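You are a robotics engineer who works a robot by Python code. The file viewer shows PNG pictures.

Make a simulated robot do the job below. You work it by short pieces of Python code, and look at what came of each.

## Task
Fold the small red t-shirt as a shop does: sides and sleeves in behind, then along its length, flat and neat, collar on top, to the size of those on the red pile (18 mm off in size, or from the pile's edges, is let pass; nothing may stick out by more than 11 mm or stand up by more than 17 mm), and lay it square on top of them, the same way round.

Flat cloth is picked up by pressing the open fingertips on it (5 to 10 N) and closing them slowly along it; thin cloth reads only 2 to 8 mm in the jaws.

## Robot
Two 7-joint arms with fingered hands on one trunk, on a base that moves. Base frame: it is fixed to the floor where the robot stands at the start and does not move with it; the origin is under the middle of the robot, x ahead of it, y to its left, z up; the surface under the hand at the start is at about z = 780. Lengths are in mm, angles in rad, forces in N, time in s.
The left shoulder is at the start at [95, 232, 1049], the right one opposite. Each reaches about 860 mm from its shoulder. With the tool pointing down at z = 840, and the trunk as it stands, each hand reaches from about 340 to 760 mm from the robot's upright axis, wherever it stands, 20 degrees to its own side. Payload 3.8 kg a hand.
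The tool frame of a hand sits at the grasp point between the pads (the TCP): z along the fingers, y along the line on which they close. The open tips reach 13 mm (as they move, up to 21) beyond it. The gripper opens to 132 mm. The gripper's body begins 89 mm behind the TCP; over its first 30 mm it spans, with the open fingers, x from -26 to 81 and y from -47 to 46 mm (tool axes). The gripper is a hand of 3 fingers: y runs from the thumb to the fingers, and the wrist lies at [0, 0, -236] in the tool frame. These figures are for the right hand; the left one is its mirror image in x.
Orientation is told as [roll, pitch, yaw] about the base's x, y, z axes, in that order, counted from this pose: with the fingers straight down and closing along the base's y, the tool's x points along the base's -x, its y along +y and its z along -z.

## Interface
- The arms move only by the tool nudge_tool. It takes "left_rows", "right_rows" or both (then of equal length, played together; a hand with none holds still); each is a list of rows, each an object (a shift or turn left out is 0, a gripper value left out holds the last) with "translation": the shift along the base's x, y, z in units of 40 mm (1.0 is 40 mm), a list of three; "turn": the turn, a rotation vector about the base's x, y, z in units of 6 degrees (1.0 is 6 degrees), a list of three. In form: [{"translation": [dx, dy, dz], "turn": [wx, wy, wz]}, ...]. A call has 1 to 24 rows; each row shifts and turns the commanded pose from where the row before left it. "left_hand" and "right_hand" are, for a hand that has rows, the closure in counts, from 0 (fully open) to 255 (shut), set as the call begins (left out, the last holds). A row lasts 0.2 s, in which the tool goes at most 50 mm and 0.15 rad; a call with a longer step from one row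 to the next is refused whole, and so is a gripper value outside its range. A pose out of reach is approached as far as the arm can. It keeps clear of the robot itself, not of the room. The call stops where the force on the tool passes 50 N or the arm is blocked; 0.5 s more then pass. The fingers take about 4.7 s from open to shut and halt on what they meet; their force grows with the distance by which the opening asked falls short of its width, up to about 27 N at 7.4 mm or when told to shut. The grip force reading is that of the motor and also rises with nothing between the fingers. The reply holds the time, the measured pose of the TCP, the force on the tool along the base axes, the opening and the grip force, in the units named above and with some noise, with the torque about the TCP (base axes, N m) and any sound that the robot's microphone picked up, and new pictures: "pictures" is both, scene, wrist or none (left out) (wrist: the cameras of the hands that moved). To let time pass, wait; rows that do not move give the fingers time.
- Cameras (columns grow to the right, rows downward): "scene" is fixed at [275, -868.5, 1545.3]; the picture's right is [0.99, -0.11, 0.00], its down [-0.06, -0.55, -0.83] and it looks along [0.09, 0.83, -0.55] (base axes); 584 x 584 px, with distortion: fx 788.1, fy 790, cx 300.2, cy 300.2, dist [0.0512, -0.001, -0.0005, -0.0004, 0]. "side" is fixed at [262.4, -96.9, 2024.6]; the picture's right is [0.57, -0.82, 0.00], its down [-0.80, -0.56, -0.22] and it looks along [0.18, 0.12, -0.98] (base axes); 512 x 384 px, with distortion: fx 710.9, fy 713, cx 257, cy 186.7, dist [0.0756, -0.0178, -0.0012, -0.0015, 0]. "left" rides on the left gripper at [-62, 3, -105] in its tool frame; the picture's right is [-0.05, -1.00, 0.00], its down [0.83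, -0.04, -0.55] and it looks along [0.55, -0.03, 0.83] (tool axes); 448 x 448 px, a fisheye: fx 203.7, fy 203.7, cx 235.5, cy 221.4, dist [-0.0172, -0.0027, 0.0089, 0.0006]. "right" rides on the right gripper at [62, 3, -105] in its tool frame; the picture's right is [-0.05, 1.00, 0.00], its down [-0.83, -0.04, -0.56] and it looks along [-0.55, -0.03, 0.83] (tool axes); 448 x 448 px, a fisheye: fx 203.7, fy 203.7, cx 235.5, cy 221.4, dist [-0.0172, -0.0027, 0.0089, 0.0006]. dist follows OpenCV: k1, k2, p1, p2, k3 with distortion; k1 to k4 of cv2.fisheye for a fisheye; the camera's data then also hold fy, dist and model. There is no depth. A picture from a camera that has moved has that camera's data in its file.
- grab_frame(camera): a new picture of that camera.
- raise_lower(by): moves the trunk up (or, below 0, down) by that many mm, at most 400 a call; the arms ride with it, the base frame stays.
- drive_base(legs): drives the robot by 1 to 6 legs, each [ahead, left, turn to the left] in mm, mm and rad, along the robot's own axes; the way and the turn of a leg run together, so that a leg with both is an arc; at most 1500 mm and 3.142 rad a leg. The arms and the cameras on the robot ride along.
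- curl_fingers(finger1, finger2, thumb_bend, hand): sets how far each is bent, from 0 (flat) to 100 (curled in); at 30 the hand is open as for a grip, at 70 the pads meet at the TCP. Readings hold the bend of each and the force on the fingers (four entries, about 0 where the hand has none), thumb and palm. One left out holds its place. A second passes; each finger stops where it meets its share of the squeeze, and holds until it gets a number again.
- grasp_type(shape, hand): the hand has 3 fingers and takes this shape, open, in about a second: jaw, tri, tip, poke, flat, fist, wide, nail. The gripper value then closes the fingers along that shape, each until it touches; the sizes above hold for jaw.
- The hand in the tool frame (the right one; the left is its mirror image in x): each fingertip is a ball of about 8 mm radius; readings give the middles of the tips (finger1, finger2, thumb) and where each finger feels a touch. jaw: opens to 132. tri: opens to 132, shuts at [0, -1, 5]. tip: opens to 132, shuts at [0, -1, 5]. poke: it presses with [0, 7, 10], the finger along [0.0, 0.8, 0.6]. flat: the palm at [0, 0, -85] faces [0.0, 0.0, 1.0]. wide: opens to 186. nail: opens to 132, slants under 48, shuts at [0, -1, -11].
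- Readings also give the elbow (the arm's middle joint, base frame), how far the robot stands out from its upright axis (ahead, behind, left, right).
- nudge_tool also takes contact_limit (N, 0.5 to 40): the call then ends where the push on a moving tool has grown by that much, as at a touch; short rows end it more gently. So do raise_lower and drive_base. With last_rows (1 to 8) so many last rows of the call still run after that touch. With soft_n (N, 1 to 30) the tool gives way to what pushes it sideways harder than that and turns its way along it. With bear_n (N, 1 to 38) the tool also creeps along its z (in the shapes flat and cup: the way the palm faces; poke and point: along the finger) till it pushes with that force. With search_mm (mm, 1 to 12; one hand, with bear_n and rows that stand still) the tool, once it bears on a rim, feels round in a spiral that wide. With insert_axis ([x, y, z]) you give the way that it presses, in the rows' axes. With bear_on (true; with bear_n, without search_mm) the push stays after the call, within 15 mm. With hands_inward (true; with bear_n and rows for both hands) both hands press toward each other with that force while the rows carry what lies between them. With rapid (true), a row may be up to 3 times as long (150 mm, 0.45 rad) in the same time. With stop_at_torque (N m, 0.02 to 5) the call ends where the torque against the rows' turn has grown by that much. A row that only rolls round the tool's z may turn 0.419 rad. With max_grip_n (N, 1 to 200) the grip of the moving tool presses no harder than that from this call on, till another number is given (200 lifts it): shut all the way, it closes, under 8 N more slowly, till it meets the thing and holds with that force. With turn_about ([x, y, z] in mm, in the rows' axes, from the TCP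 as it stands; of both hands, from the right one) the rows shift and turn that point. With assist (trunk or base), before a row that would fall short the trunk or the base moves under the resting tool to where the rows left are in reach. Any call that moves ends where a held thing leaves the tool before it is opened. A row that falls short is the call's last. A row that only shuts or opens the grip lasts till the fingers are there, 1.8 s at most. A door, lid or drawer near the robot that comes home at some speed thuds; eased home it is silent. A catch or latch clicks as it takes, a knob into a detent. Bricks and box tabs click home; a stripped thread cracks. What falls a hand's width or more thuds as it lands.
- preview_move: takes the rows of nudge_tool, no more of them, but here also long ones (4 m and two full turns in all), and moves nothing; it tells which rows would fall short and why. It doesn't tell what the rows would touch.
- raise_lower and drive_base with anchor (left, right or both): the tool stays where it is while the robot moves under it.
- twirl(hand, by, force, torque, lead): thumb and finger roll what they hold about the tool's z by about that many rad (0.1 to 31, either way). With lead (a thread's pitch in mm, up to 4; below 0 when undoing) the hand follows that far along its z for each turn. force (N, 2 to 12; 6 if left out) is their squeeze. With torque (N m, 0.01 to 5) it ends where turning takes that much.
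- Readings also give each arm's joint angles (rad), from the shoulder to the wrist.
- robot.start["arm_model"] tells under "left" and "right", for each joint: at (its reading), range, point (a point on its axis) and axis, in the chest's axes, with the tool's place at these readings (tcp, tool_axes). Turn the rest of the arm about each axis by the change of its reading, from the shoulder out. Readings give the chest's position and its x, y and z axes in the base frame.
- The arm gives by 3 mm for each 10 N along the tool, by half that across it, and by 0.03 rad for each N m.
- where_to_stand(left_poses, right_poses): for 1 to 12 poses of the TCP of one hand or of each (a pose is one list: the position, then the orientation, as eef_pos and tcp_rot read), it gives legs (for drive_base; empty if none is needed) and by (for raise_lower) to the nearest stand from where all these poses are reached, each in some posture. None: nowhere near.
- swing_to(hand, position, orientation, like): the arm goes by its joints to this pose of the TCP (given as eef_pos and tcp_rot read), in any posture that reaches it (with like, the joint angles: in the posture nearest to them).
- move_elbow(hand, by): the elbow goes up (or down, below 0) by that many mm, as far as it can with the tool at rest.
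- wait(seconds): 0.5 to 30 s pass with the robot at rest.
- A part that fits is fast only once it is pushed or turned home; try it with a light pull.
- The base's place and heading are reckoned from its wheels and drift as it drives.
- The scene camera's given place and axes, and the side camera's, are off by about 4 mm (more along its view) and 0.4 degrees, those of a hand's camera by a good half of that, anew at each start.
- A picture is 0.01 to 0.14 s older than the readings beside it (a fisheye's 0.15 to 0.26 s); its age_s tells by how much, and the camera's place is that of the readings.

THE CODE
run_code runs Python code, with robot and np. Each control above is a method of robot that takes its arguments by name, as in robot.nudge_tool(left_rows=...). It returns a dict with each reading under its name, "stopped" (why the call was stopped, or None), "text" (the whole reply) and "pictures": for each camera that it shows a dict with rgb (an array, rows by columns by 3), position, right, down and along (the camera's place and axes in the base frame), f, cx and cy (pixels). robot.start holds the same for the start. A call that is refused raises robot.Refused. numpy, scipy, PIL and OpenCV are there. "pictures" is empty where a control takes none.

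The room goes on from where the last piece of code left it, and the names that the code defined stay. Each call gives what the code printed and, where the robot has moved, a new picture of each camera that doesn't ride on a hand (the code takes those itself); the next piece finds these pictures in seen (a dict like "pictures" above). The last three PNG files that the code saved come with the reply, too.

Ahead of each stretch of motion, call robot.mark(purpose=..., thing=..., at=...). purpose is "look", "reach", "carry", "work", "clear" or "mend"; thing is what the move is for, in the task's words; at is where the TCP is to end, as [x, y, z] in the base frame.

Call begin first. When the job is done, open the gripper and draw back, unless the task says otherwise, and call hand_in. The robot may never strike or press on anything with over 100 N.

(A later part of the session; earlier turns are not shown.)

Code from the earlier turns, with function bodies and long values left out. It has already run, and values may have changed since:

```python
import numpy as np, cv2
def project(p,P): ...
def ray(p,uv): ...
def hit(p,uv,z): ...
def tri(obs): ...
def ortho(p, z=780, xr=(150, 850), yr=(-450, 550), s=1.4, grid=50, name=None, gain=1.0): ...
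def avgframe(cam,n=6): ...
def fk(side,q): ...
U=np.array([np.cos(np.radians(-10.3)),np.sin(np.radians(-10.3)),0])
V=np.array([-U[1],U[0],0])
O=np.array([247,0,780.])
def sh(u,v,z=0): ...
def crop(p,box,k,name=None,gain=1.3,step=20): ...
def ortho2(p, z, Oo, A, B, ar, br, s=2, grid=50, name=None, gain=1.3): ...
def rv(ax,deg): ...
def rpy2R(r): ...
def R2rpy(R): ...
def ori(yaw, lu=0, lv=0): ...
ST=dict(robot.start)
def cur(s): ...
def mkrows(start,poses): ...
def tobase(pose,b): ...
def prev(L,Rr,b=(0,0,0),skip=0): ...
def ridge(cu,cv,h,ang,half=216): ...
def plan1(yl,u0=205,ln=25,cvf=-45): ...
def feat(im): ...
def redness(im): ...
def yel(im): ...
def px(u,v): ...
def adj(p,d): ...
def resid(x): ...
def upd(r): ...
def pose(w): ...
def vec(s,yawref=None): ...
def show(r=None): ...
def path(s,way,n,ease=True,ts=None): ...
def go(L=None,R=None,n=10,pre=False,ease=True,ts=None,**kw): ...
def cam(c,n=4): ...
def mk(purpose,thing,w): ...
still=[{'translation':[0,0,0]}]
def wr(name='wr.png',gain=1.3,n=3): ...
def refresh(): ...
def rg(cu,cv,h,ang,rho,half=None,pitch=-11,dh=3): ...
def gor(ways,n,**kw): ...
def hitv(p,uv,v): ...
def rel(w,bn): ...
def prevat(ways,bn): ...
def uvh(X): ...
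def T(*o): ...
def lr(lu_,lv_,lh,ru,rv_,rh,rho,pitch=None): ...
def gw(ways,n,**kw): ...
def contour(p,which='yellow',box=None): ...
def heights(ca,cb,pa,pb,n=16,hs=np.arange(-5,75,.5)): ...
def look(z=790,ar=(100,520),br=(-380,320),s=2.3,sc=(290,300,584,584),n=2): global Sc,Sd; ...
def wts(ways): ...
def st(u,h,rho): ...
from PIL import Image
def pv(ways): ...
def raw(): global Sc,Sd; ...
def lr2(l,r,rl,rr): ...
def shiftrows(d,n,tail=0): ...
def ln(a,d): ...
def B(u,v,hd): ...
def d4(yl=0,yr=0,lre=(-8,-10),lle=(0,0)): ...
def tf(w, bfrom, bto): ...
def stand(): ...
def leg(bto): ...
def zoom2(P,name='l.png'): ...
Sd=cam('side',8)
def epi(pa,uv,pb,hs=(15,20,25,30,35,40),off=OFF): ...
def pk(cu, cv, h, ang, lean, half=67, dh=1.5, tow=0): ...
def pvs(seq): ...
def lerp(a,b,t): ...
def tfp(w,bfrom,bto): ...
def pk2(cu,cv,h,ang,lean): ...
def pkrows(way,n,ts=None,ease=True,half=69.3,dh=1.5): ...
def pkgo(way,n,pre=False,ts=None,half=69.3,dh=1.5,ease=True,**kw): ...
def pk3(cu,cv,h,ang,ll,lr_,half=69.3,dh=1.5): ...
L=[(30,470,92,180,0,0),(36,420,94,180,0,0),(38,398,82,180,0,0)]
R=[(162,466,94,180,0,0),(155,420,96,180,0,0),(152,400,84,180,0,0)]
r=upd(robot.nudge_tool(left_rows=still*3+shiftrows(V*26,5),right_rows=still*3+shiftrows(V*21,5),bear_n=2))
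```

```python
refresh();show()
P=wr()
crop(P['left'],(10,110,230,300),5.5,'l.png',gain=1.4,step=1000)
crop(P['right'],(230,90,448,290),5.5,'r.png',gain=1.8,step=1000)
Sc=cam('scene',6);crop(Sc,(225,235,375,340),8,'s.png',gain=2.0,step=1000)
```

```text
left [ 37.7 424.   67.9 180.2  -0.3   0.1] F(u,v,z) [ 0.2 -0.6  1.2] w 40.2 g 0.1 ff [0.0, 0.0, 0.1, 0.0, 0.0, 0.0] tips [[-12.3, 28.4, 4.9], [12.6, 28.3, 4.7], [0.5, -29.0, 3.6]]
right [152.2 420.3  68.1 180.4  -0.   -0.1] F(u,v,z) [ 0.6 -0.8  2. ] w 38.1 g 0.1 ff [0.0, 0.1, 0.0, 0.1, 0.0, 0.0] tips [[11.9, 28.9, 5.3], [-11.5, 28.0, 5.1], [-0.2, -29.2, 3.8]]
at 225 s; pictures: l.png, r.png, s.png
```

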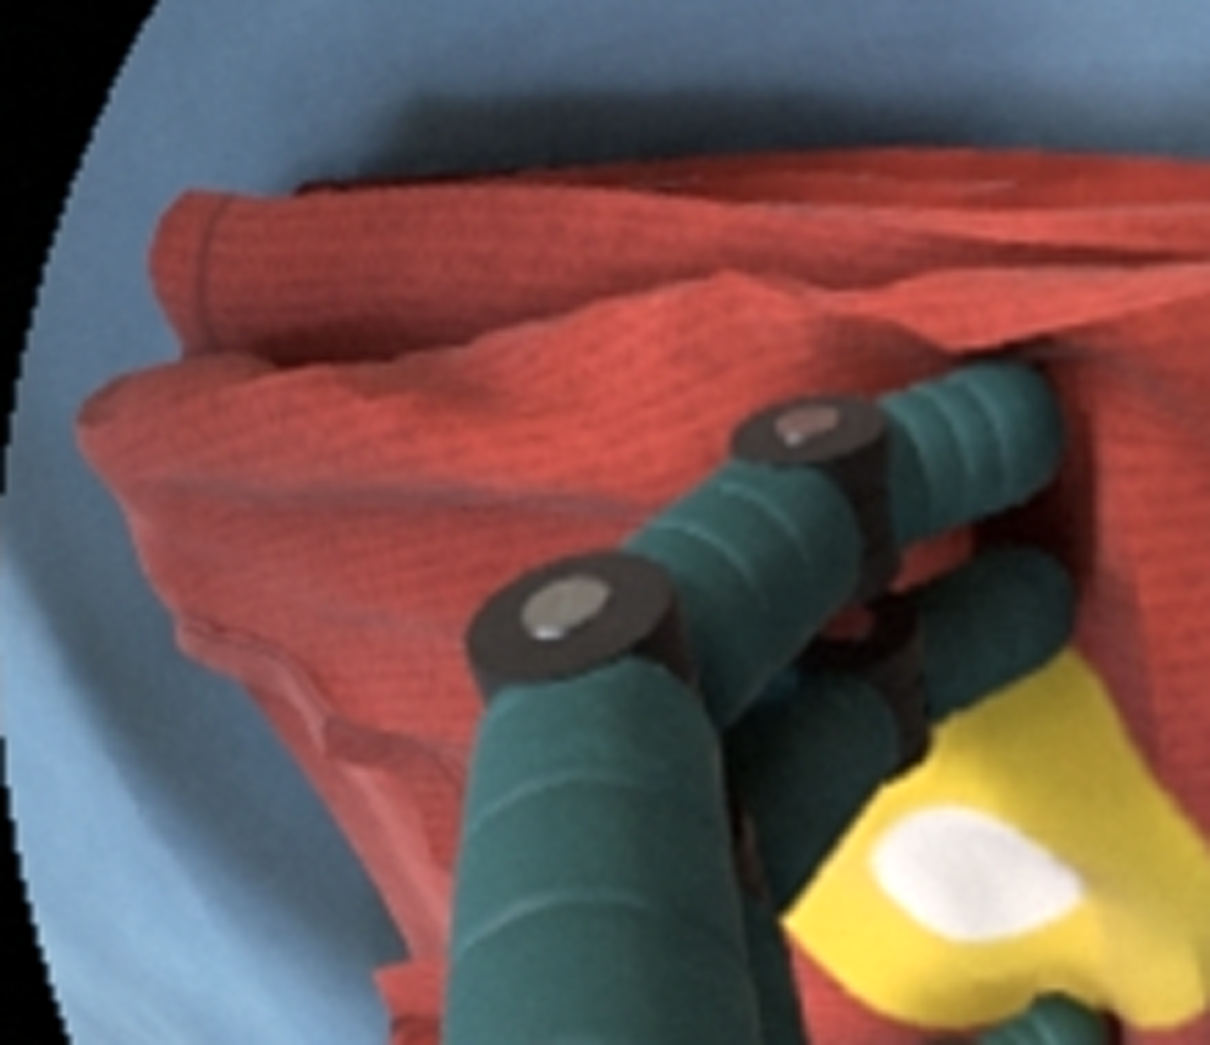

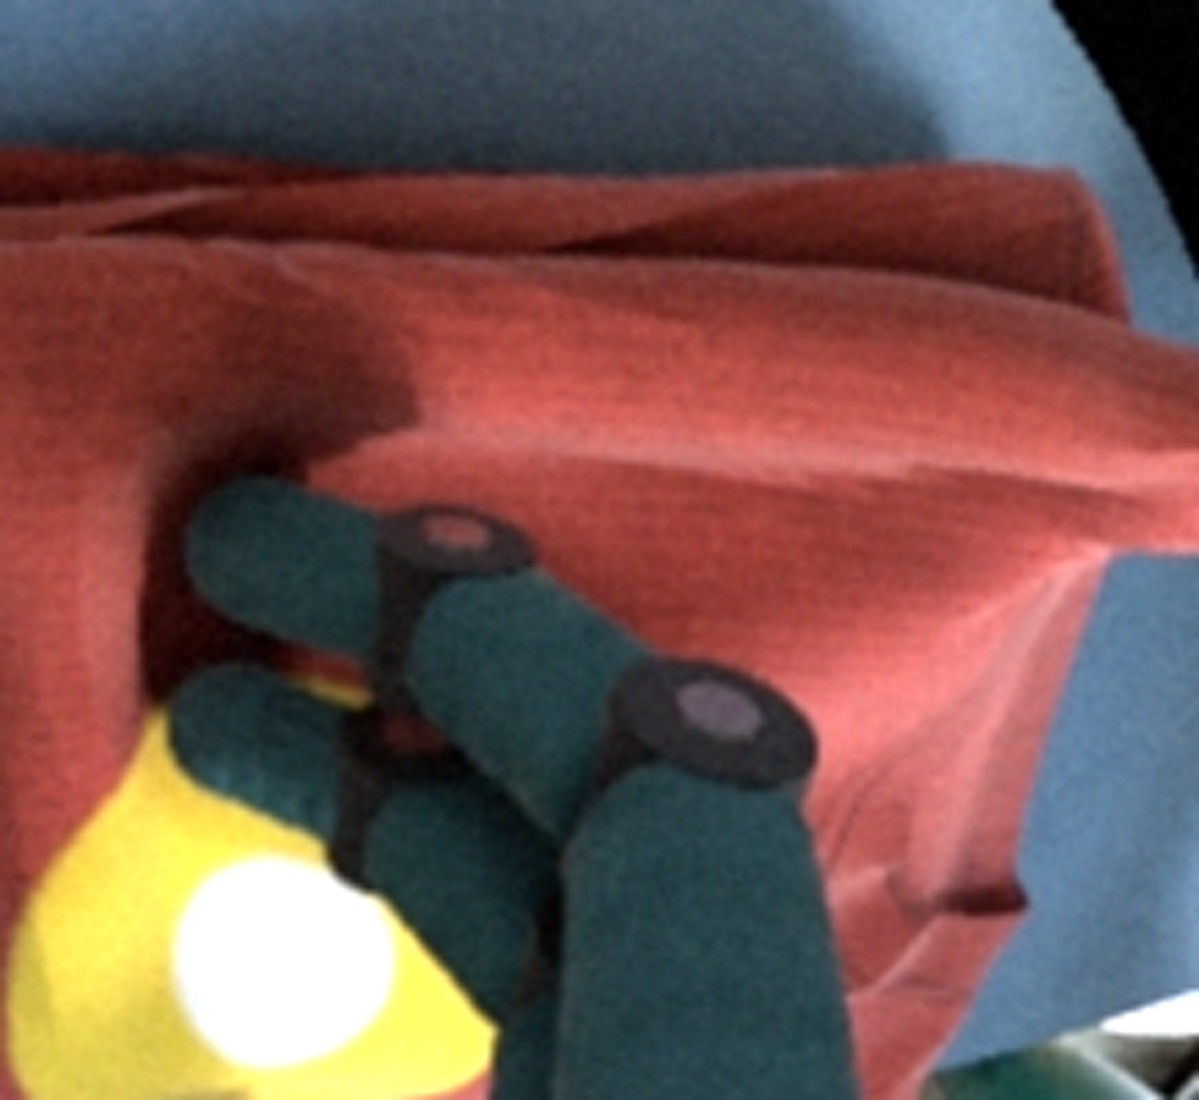

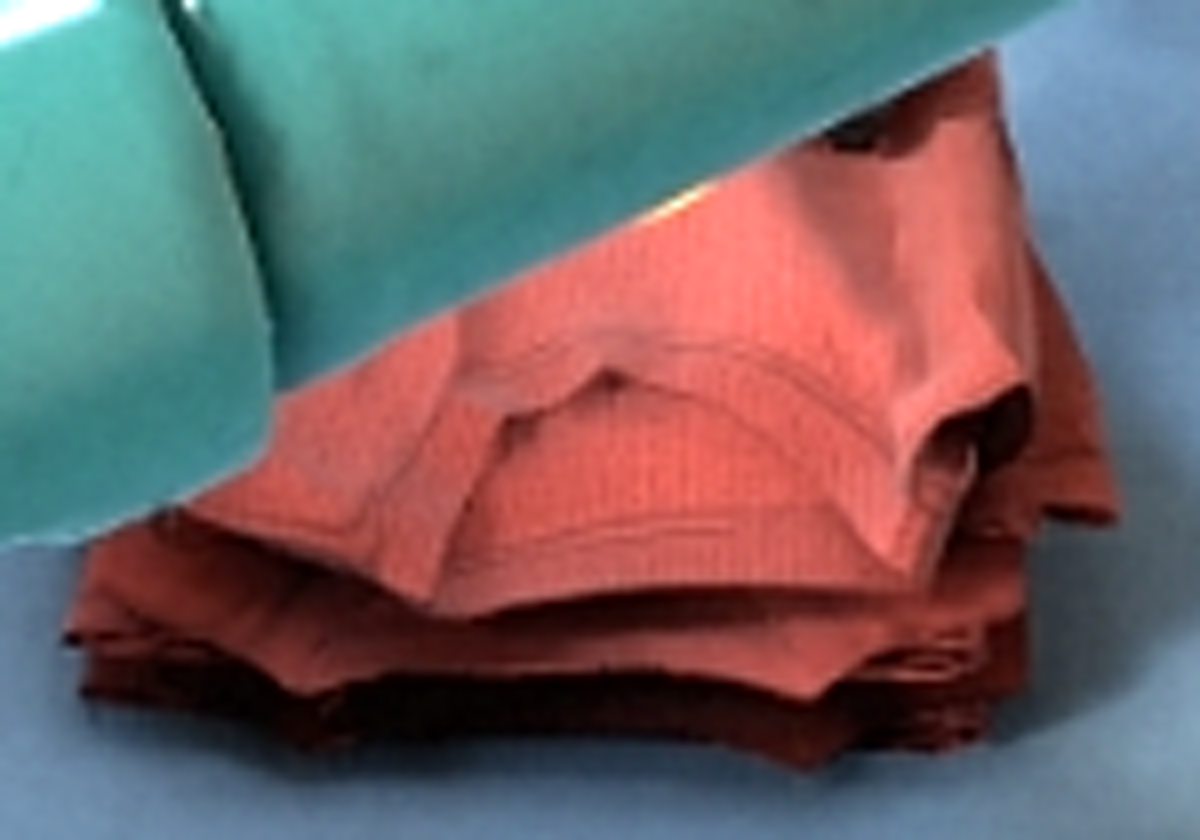

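```python
mk('reach','hem corners of the red t-shirt',(30,385,112))
L=[(37,423,90,180,0,0),(30,385,112,180,0,0)]
R=[(152,420,90,180,0,0),(165,385,114,180,0,0)]
go(L,R,5)
P=wr()
look(z=832,ar=(-50,250),br=(170,510),s=3.6,sc=None)
crop(Sc,(225,235,375,340),8,'s.png',gain=2.0,step=1000)
```

```text
t 226.6 stopped stopped in row 4 (right hand): the held thing left the tool; the commanded pose is now the measured one []
left [ 33.5 408.8 101.6 180.1   0.2  -0.3] F(u,v,z) [0.1 0.4 0.3] w 40.2 g 0.1 ff [0.0, 0.0, 0.0, 0.0, 0.1, 0.0] tips [[-12.3, 28.4, 4.9], [12.6, 28.3, 4.7], [0.5, -29.0, 3.6]]
right [156.4 405.3 102.6 179.9  -0.1   0.3] F(u,v,z) [ 0.5  0.9 -0.3] w 40.9 g 0.0 ff [0.0, 0.1, 0.1, 0.0, 0.1, 0.0] tips [[12.1, 27.9, 5.0], [-11.5, 28.0, 5.1], [-0.2, -29.2, 3.8]]
at 227 s; pictures: scene, side, wr.png, a.png, s.png
```

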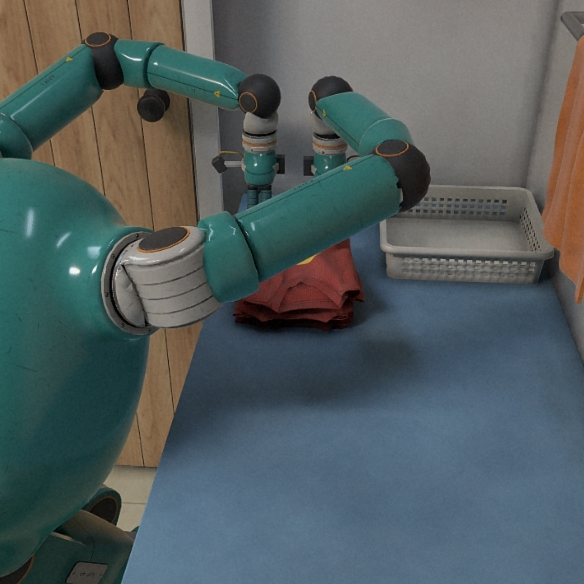

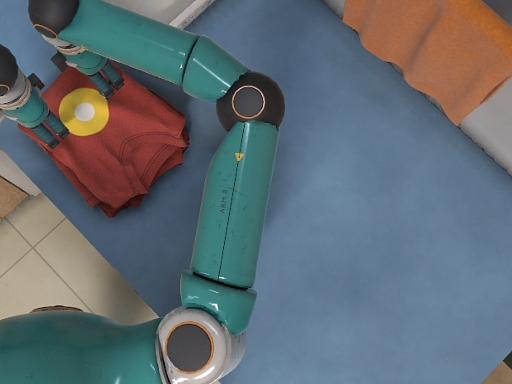

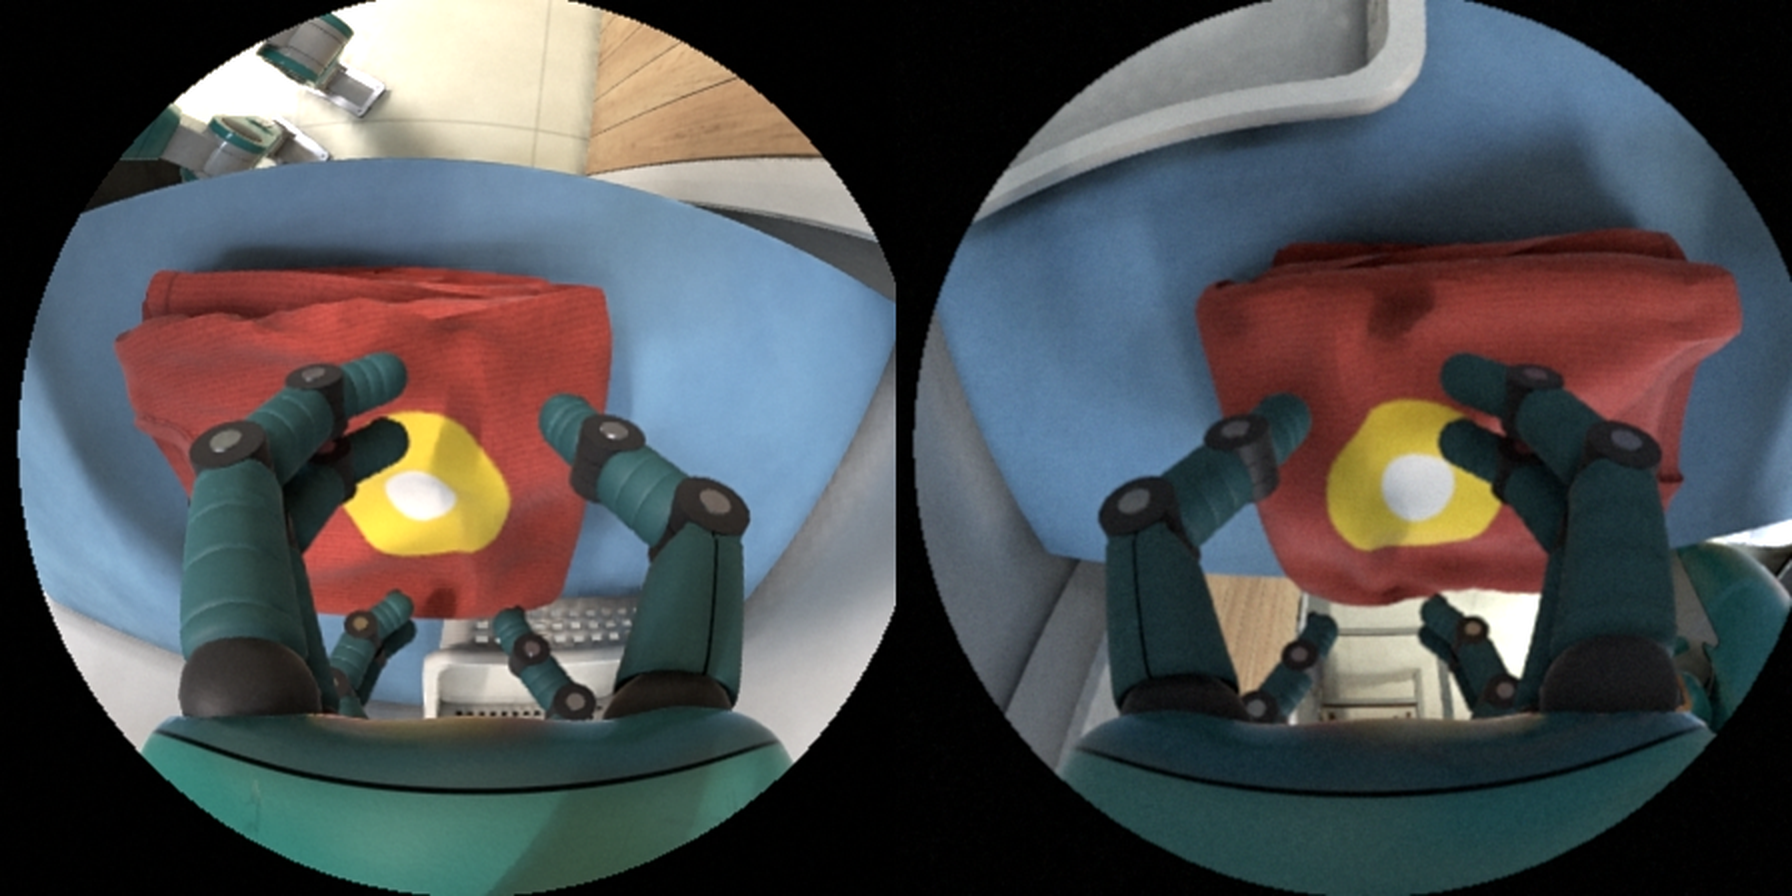

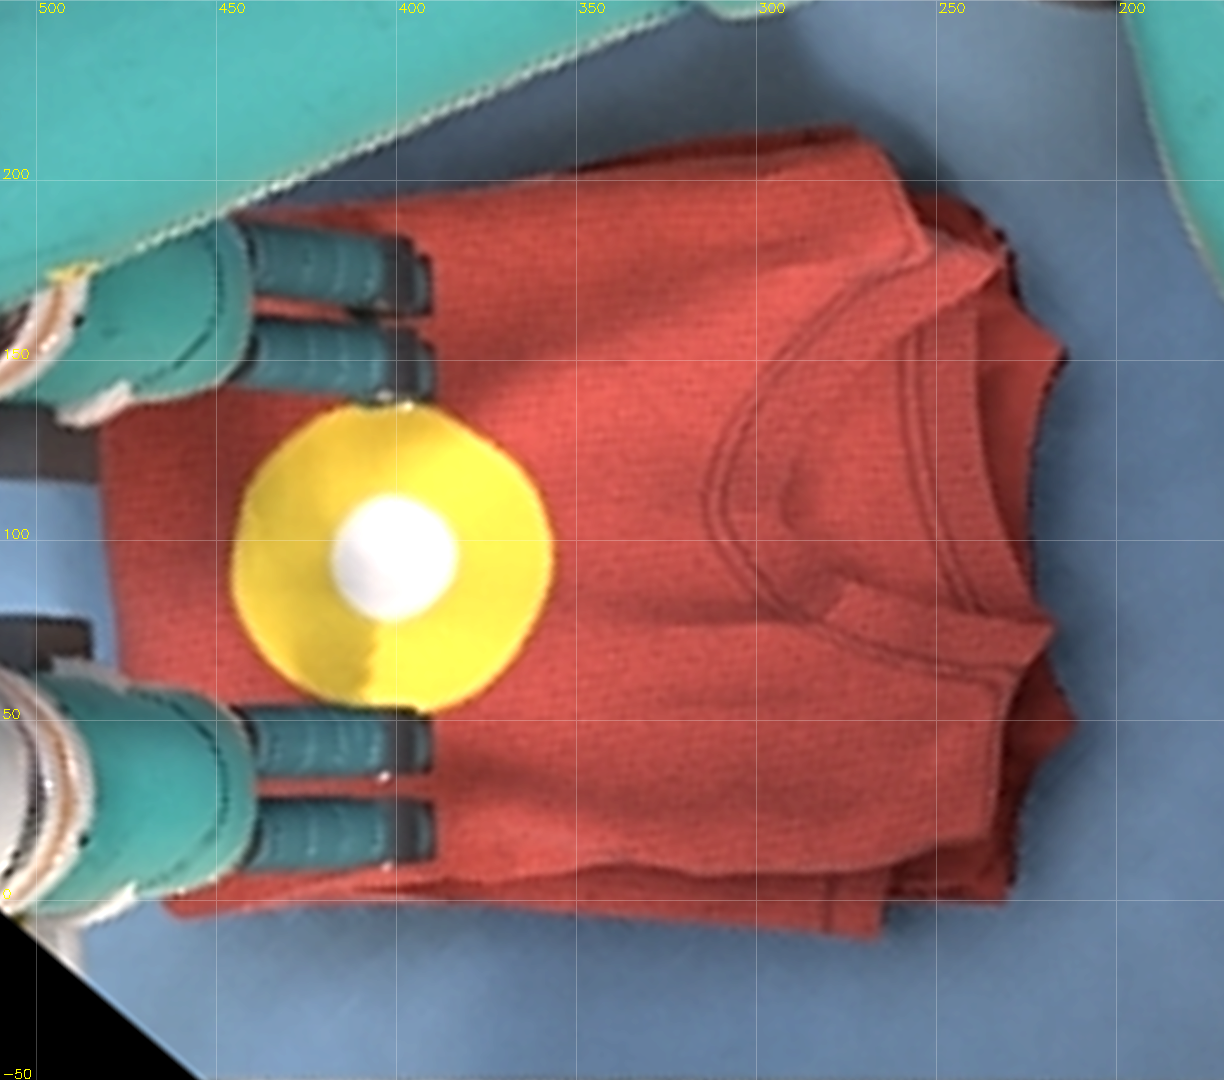

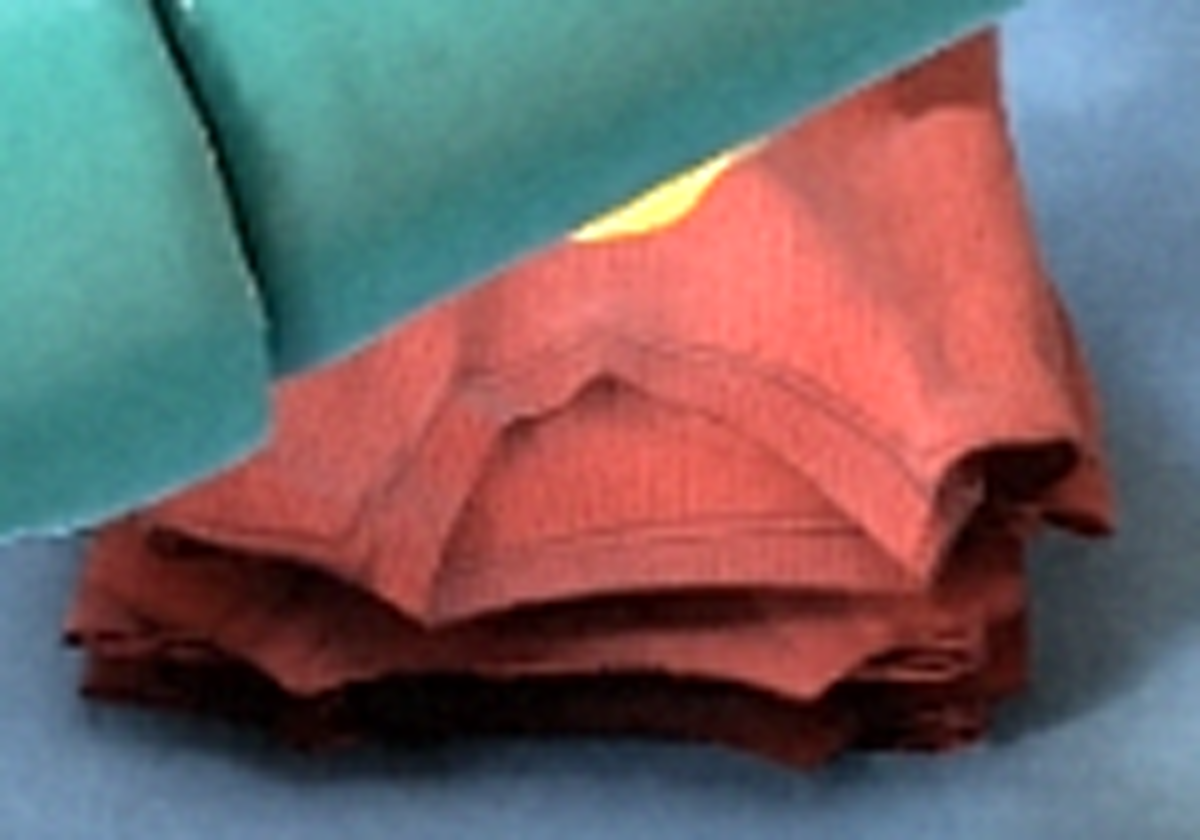

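```python
for c in P: print(c,uvh(np.array(P[c]['position'])).round(1))
print(uvh(np.array(Sd['position'])).round(0),uvh(np.array(Sc['position'])).round(0))
P1=P;Sd1=Sd;Sc1=Sc
ortho2(P['left'],836,O,U,V,(-50,250),(170,510),s=3.2,name='l.png',gain=1.4)
ortho2(P['right'],836,O,U,V,(-50,250),(170,510),s=3.2,name='r.png',gain=1.8)
ortho2(Sc,836,O,U,V,(-50,250),(170,510),s=3.2,name='s.png',gain=2.0)
```

```text
left [-27.6 404.3 206. ]
right [219.  402.8 206.5]
[  31.  -93. 1246.] [ 181. -845.  767.]
at 227 s; pictures: l.png, r.png, s.png
```

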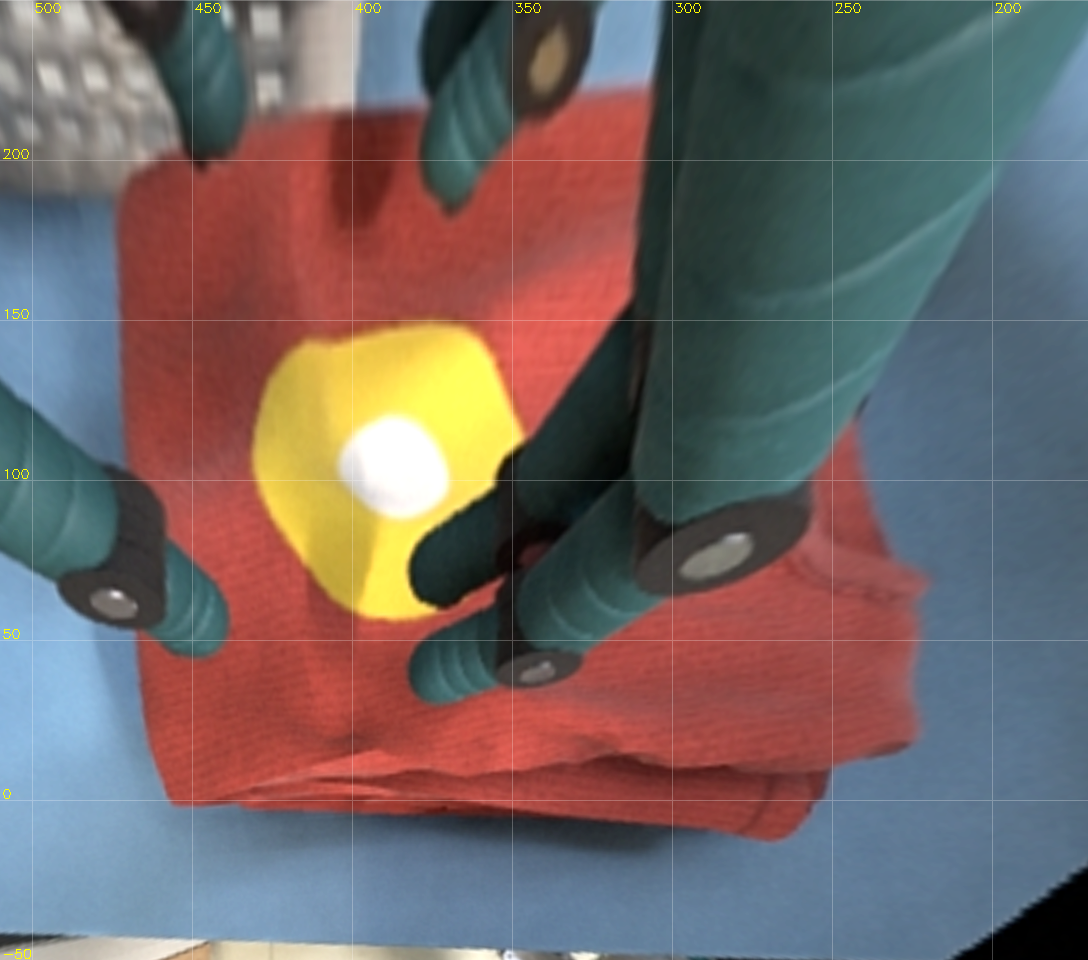

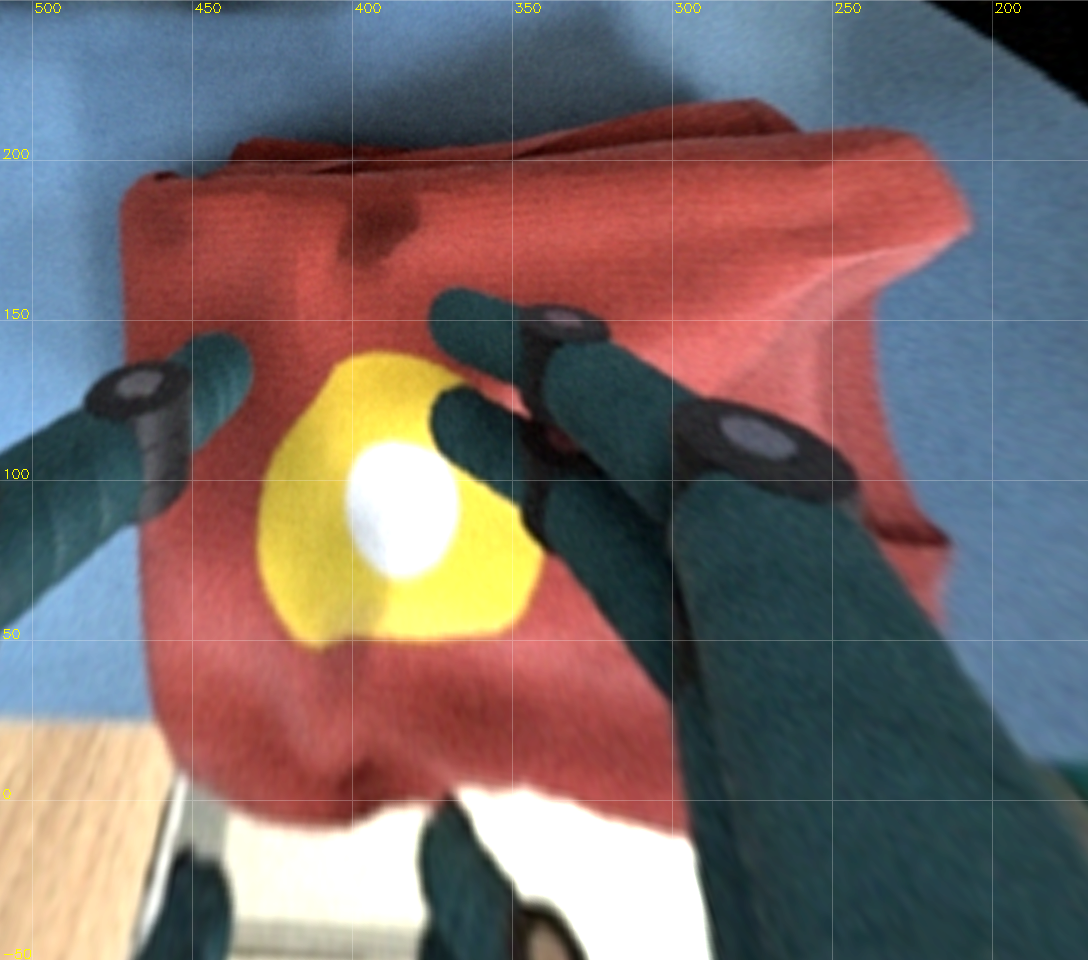

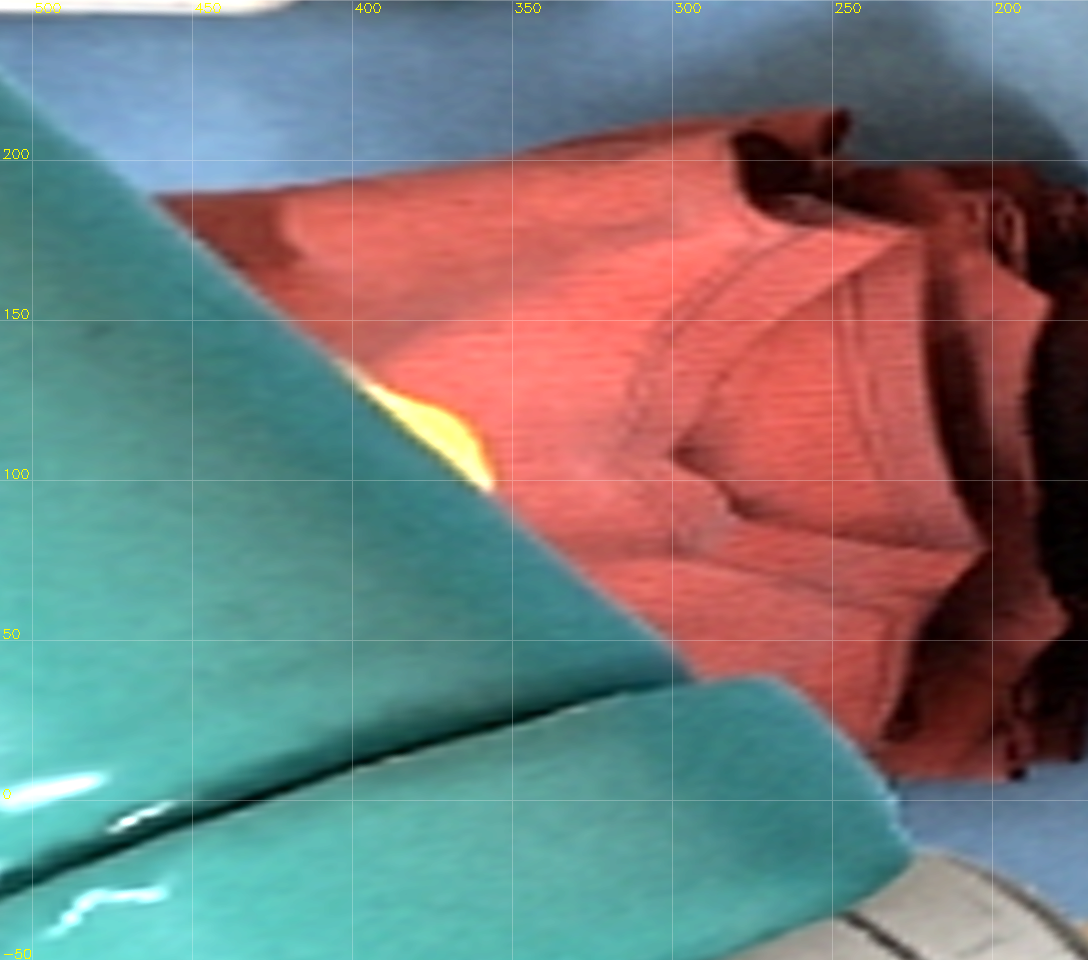

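```python
def tipw(w,off):
    p,R=pose(w);return uvh(p+R@np.array(off,float))
def tcp_for(tip,ori,off):
    w=(0,0,0)+tuple(ori);d=tipw(w,off)
    return tuple(np.array(tip,float)-d)+tuple(ori)
for lu in(25,-25):
    w=(0,0,0,90,lu,0);print(lu,'wrist',tipw(w,(0,0,-236)).round(),'fing',tipw(w,(0,38,5)).round(),'thumb',tipw(w,(0,-38,4)).round(),'camL',tipw(w,(-62,3,-105)).round())
print({k:v for k,v in ST.items() if 'elbow' in k or 'joint' in k})
print([ (j['range']) for j in robot.start['arm_model']['left']['joints']] if 'joints' in robot.start['arm_model']['left'] else robot.start['arm_model']['left'].keys())
```

```text
25 wrist [100.   0. 214.] fing [-37.  -0.  12.] thumb [ 33.  -0. -20.] camL [42. 62. 96.]
-25 wrist [-100.   -0.  214.] fing [-32.  -0. -21.] thumb [36. -0. 12.] camL [-47.  62.  94.]
{'left_joint angles': [2.318, 0.759, -1.497, 1.646, -1.288, 1.48, 2.033], 'left_elbow': [98.0, 549.0, 1138.3], 'right_joint angles': [2.173, 0.925, -1.389, 1.499, -1.374, 1.593, 0.391], 'right_elbow': [507.1, 75.0, 1108.2], "left joints allow a turn about the tool's z of": [5.061, -1.047], "right joints allow a turn about the tool's z of": [2.618, -3.316]}
dict_keys(['at', 'range', 'point', 'axis', 'slides', 'tcp', 'tool_axes'])
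at 227 s; pictures: none, as the robot has not moved
```

```python
FO=(0,38,5)
o=(86,-28,0)
L=[(20,355,122,135,-12,0),tcp_for((-8,286,88),(92,-26,0),FO),tcp_for((-2,282,70),o,FO)]
print(np.round(L,1))
go(L,None,14,pre=True)
mk('reach','near hem flap of the red t-shirt',L[-1])
go(L,None,14,left_hand=140)
print(uvh(np.array(ST['left_elbow'])).round())
def tips(s):
    p,R=cur(s);return np.array([uvh(p+R@np.array(t)) for t in ST[s+'_fingertips']]).round(1)
print(tips('left'))
P=wr()
look(z=832,ar=(-50,250),br=(170,510),s=3.6,sc=None)
```

```text
[[ 20.  355.  122.  135.  -12.    0. ]
 [ 23.9 287.3 109.1  92.  -26.    0. ]
 [ 29.1 279.3  92.2  86.  -28.    0. ]]
left_rows max step 20.81881443541807 13.505653432498299
every row is in reach
left fingertips at the last pose, as now bent (base frame): [[307.0, 287.0, 855.0], [301.0, 263.0, 855.0], [352.0, 262.0, 883.0]]
Traceback (most recent call last):
  File "code114", line 7, in <module>
    go(L,None,14,left_hand=140)
    ~~^^^^^^^^^^^^^^^^^^^^^^^^^
  File "code11", line 36, in go
    r=upd(robot.nudge_tool(**a,**kw))
          ~~~~~~~~~~~~~~~~^^^^^^^^^^
Refused: row 2 steps farther than a row can; nothing moved
at 227 s; pictures: scene, side
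```

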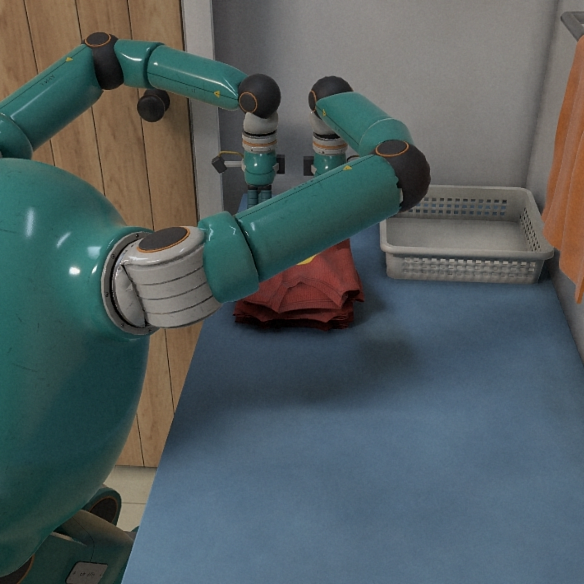

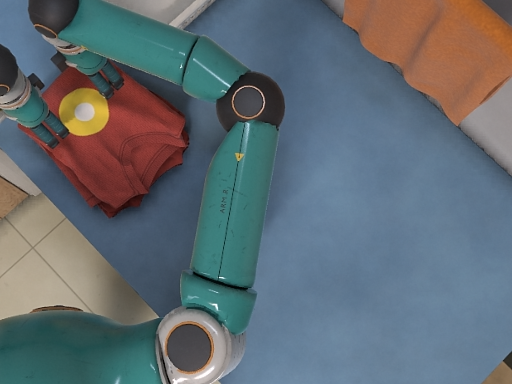

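```python
def tips(s):
    p,R=cur(s);return np.array([uvh(p+R@np.array(t)) for t in ST[s+'_fingertips']]).round(1)
go(L,None,18,ts=[0.42,0.84,1],pre=True)
go(L,None,18,ts=[0.42,0.84,1],left_hand=140)
print(uvh(np.array(ST['left_elbow'])).round())
print(tips('left'))
P=wr()
look(z=832,ar=(-50,250),br=(170,510),s=3.6,sc=None)
```

```text
left_rows max step 11.824445112759449 7.604583293621596
every row is in reach
left fingertips at the last pose, as now bent (base frame): [[307.0, 287.0, 855.0], [301.0, 263.0, 855.0], [352.0, 262.0, 883.0]]
t 230.7 stopped None []
left [ 29.2 279.1  92.6  85.8 -28.1   0.1] F(u,v,z) [-0.2  0.1  0.4] w 59.5 g 0.0 ff [0.0, 0.0, 0.1, 0.1, 0.0, 0.1] tips [[-12.3, 38.2, 5.4], [11.7, 38.3, 4.9], [0.4, -39.1, 3.9]]
right [156.4 405.1 102.8 179.9  -0.1   0.4] F(u,v,z) [ 0.3  0.9 -0.3] w 40.9 g 0.1 ff [0.0, 0.0, 0.0, 0.0, 0.0, 0.0] tips [[12.1, 27.9, 5.0], [-11.5, 28.0, 5.1], [-0.2, -29.2, 3.8]]
[-251.  521.  345.]
[[ -1.1 294.1  70.3]
 [ -3.  270.2  69.9]
 [ 65.4 275.9 107.5]]
at 231 s; pictures: scene, side, wr.png, a.png
```

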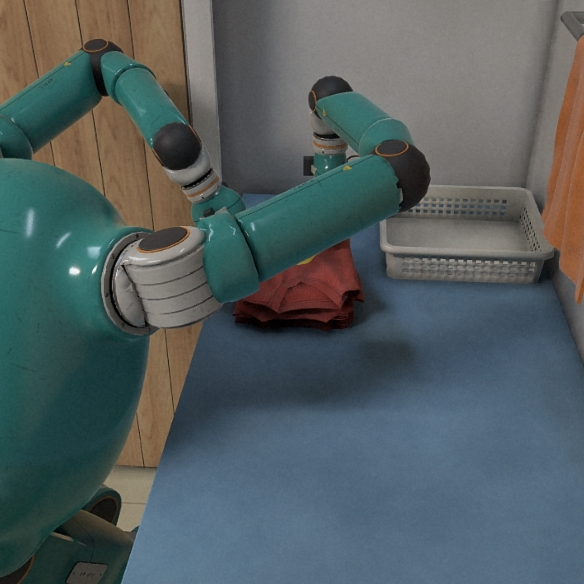

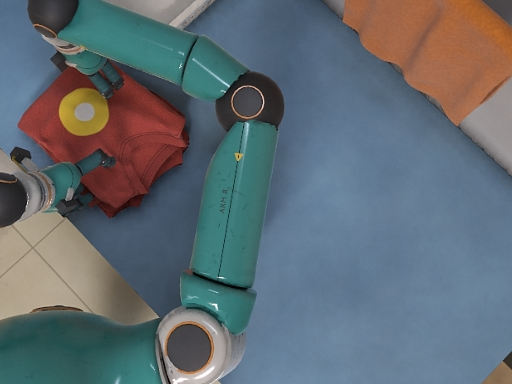

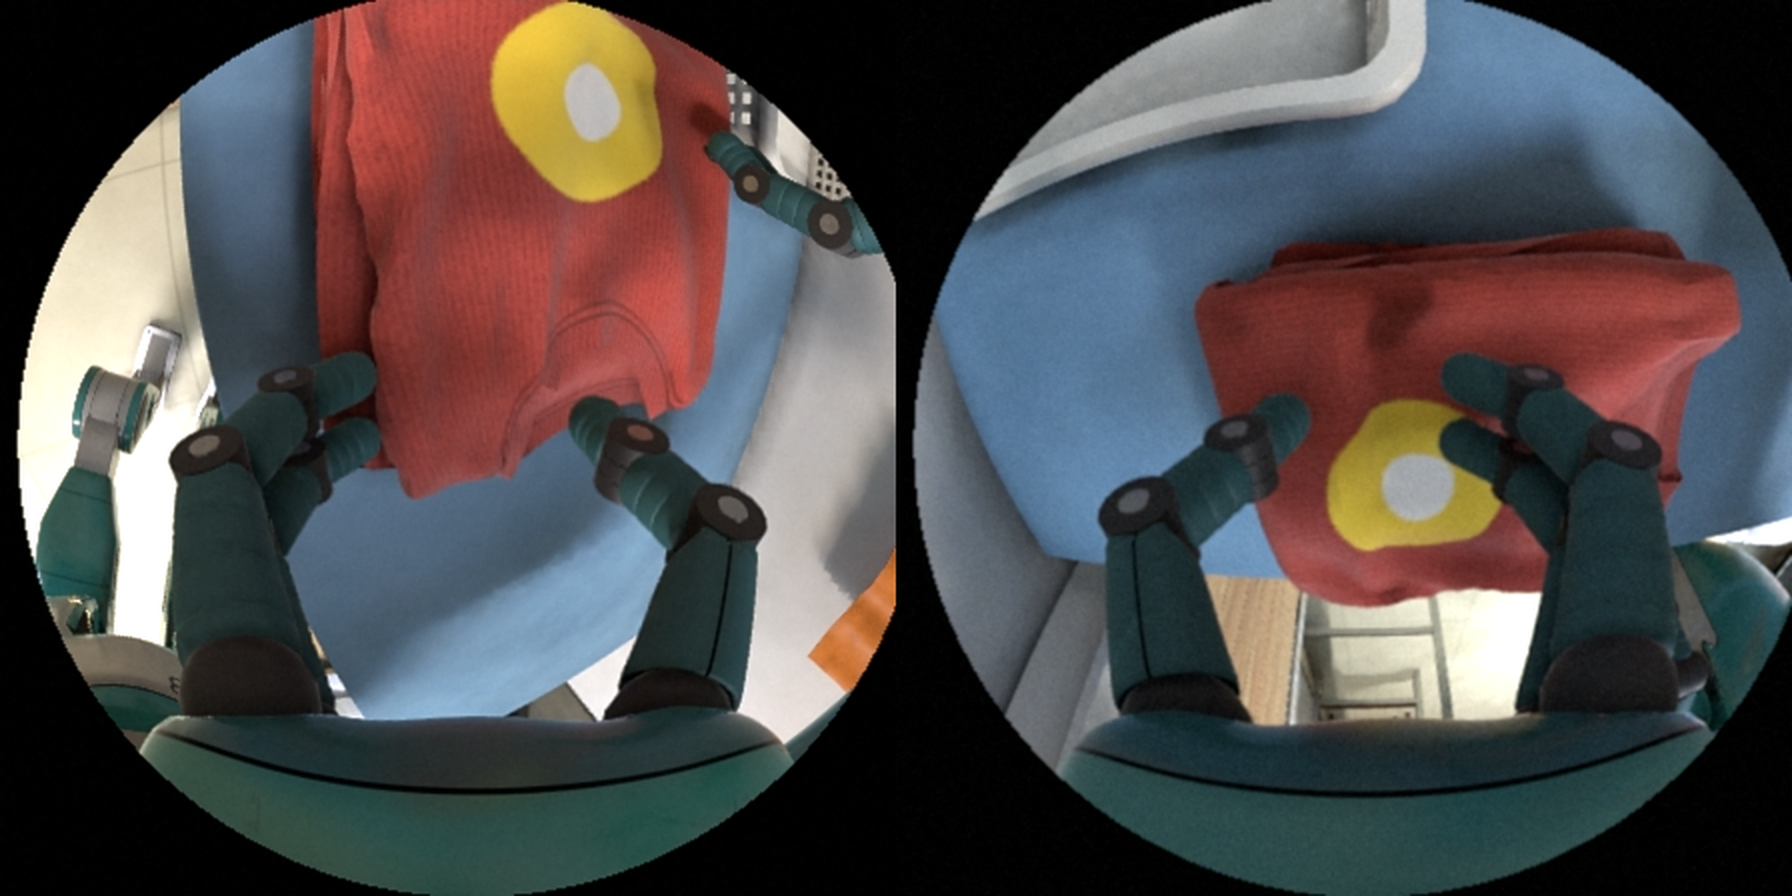

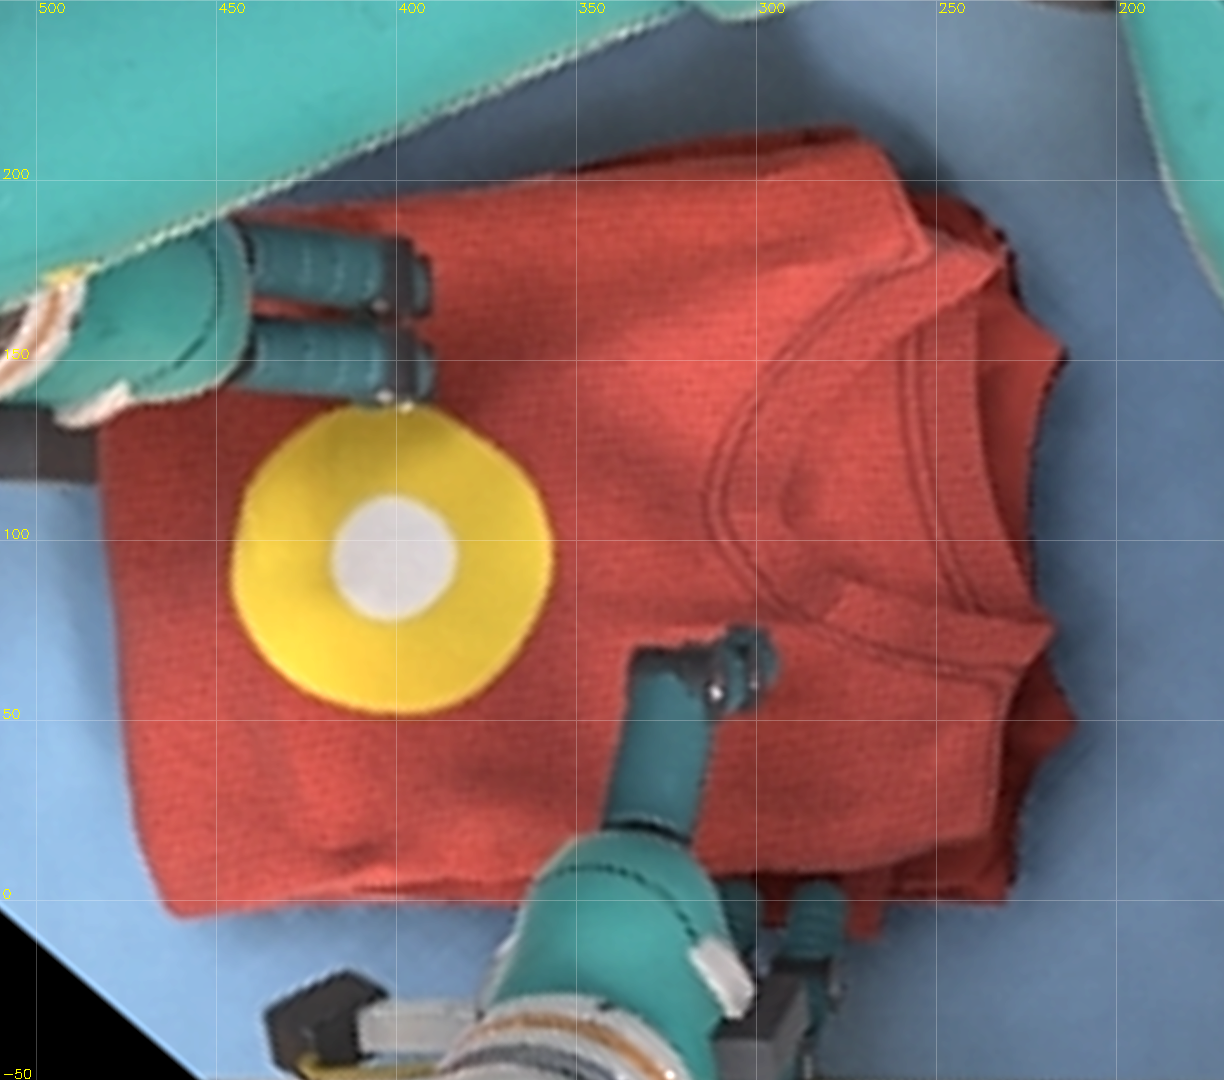

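```python
w1=tcp_for((-1,282,60),(86,-28,0),FO);w2=tcp_for((2,282,56.5),(86,-28,0),FO)
w3=tcp_for((22,282,56.5),(92,-28,0),FO)
mk('work','near hem flap of the red t-shirt',w3)
go([w1,w2],None,3,ease=False,ts=[0.6,1])
print(tips('left'))
Pa=cam('left',2)
rows=mkrows(pose(w2),[pose(np.array(w2)+(np.array(w3)-np.array(w2))*t) for t in np.linspace(0.2,1,5)])
r=upd(robot.nudge_tool(left_rows=still*3+rows,bear_n=2,insert_axis=[0,0,-1]));show(r);print(tips('left'))
P=wr()
look(z=832,ar=(-50,250),br=(170,510),s=3.6,sc=None)
im=np.clip(np.hstack([Pa['rgb'][60:300,90:330],P['left']['rgb'][60:300,90:330]])*1.5,0,255).astype(np.uint8)
Image.fromarray(im).resize((1680,840),Image.LANCZOS).save('l.png')
```

```text
t 231.7 stopped None []
left [ 32.8 279.1  78.3  86.3 -28.   -0.1] F(u,v,z) [-0.8  0.3  1. ] w 59.5 g 0.0 ff [0.0, 0.1, 0.0, 0.0, 0.0, 0.0] tips [[-12.3, 38.2, 5.4], [11.7, 38.3, 4.9], [0.4, -39.1, 3.9]]
right [156.5 404.9 102.7 179.9  -0.1   0.4] F(u,v,z) [ 0.3  0.9 -0.2] w 40.9 g 0.0 ff [0.0, 0.0, 0.0, 0.1, 0.0, 0.0] tips [[12.1, 27.9, 5.0], [-11.5, 28.0, 5.1], [-0.2, -29.2, 3.8]]
[[  2.4 293.8  56. ]
 [  0.7 269.8  55.7]
 [ 69.1 276.2  93.1]]
t 233.7 stopped None []
left [ 53.  283.3  77.4  92.  -27.6  -0.1] F(u,v,z) [-1.1 -0.2  1.6] w 59.8 g 0.0 ff [0.0, 0.0, 0.1, 0.0, 0.1, 0.1] tips [[-12.3, 38.2, 5.4], [12.1, 38.2, 5.9], [0.4, -39.1, 3.9]]
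right [156.5 404.9 102.7 179.9  -0.1   0.4] F(u,v,z) [ 0.3  0.9 -0.2] w 40.9 g 0.1 ff [0.0, 0.0, 0.0, 0.0, 0.1, 0.0] tips [[12.1, 27.9, 5.0], [-11.5, 28.0, 5.1], [-0.2, -29.2, 3.8]]
[[ 21.3 294.3  54.7]
 [ 22.3 269.9  54.6]
 [ 89.4 284.3  92.1]]
at 234 s; pictures: scene, side, wr.png, a.png, l.png
```

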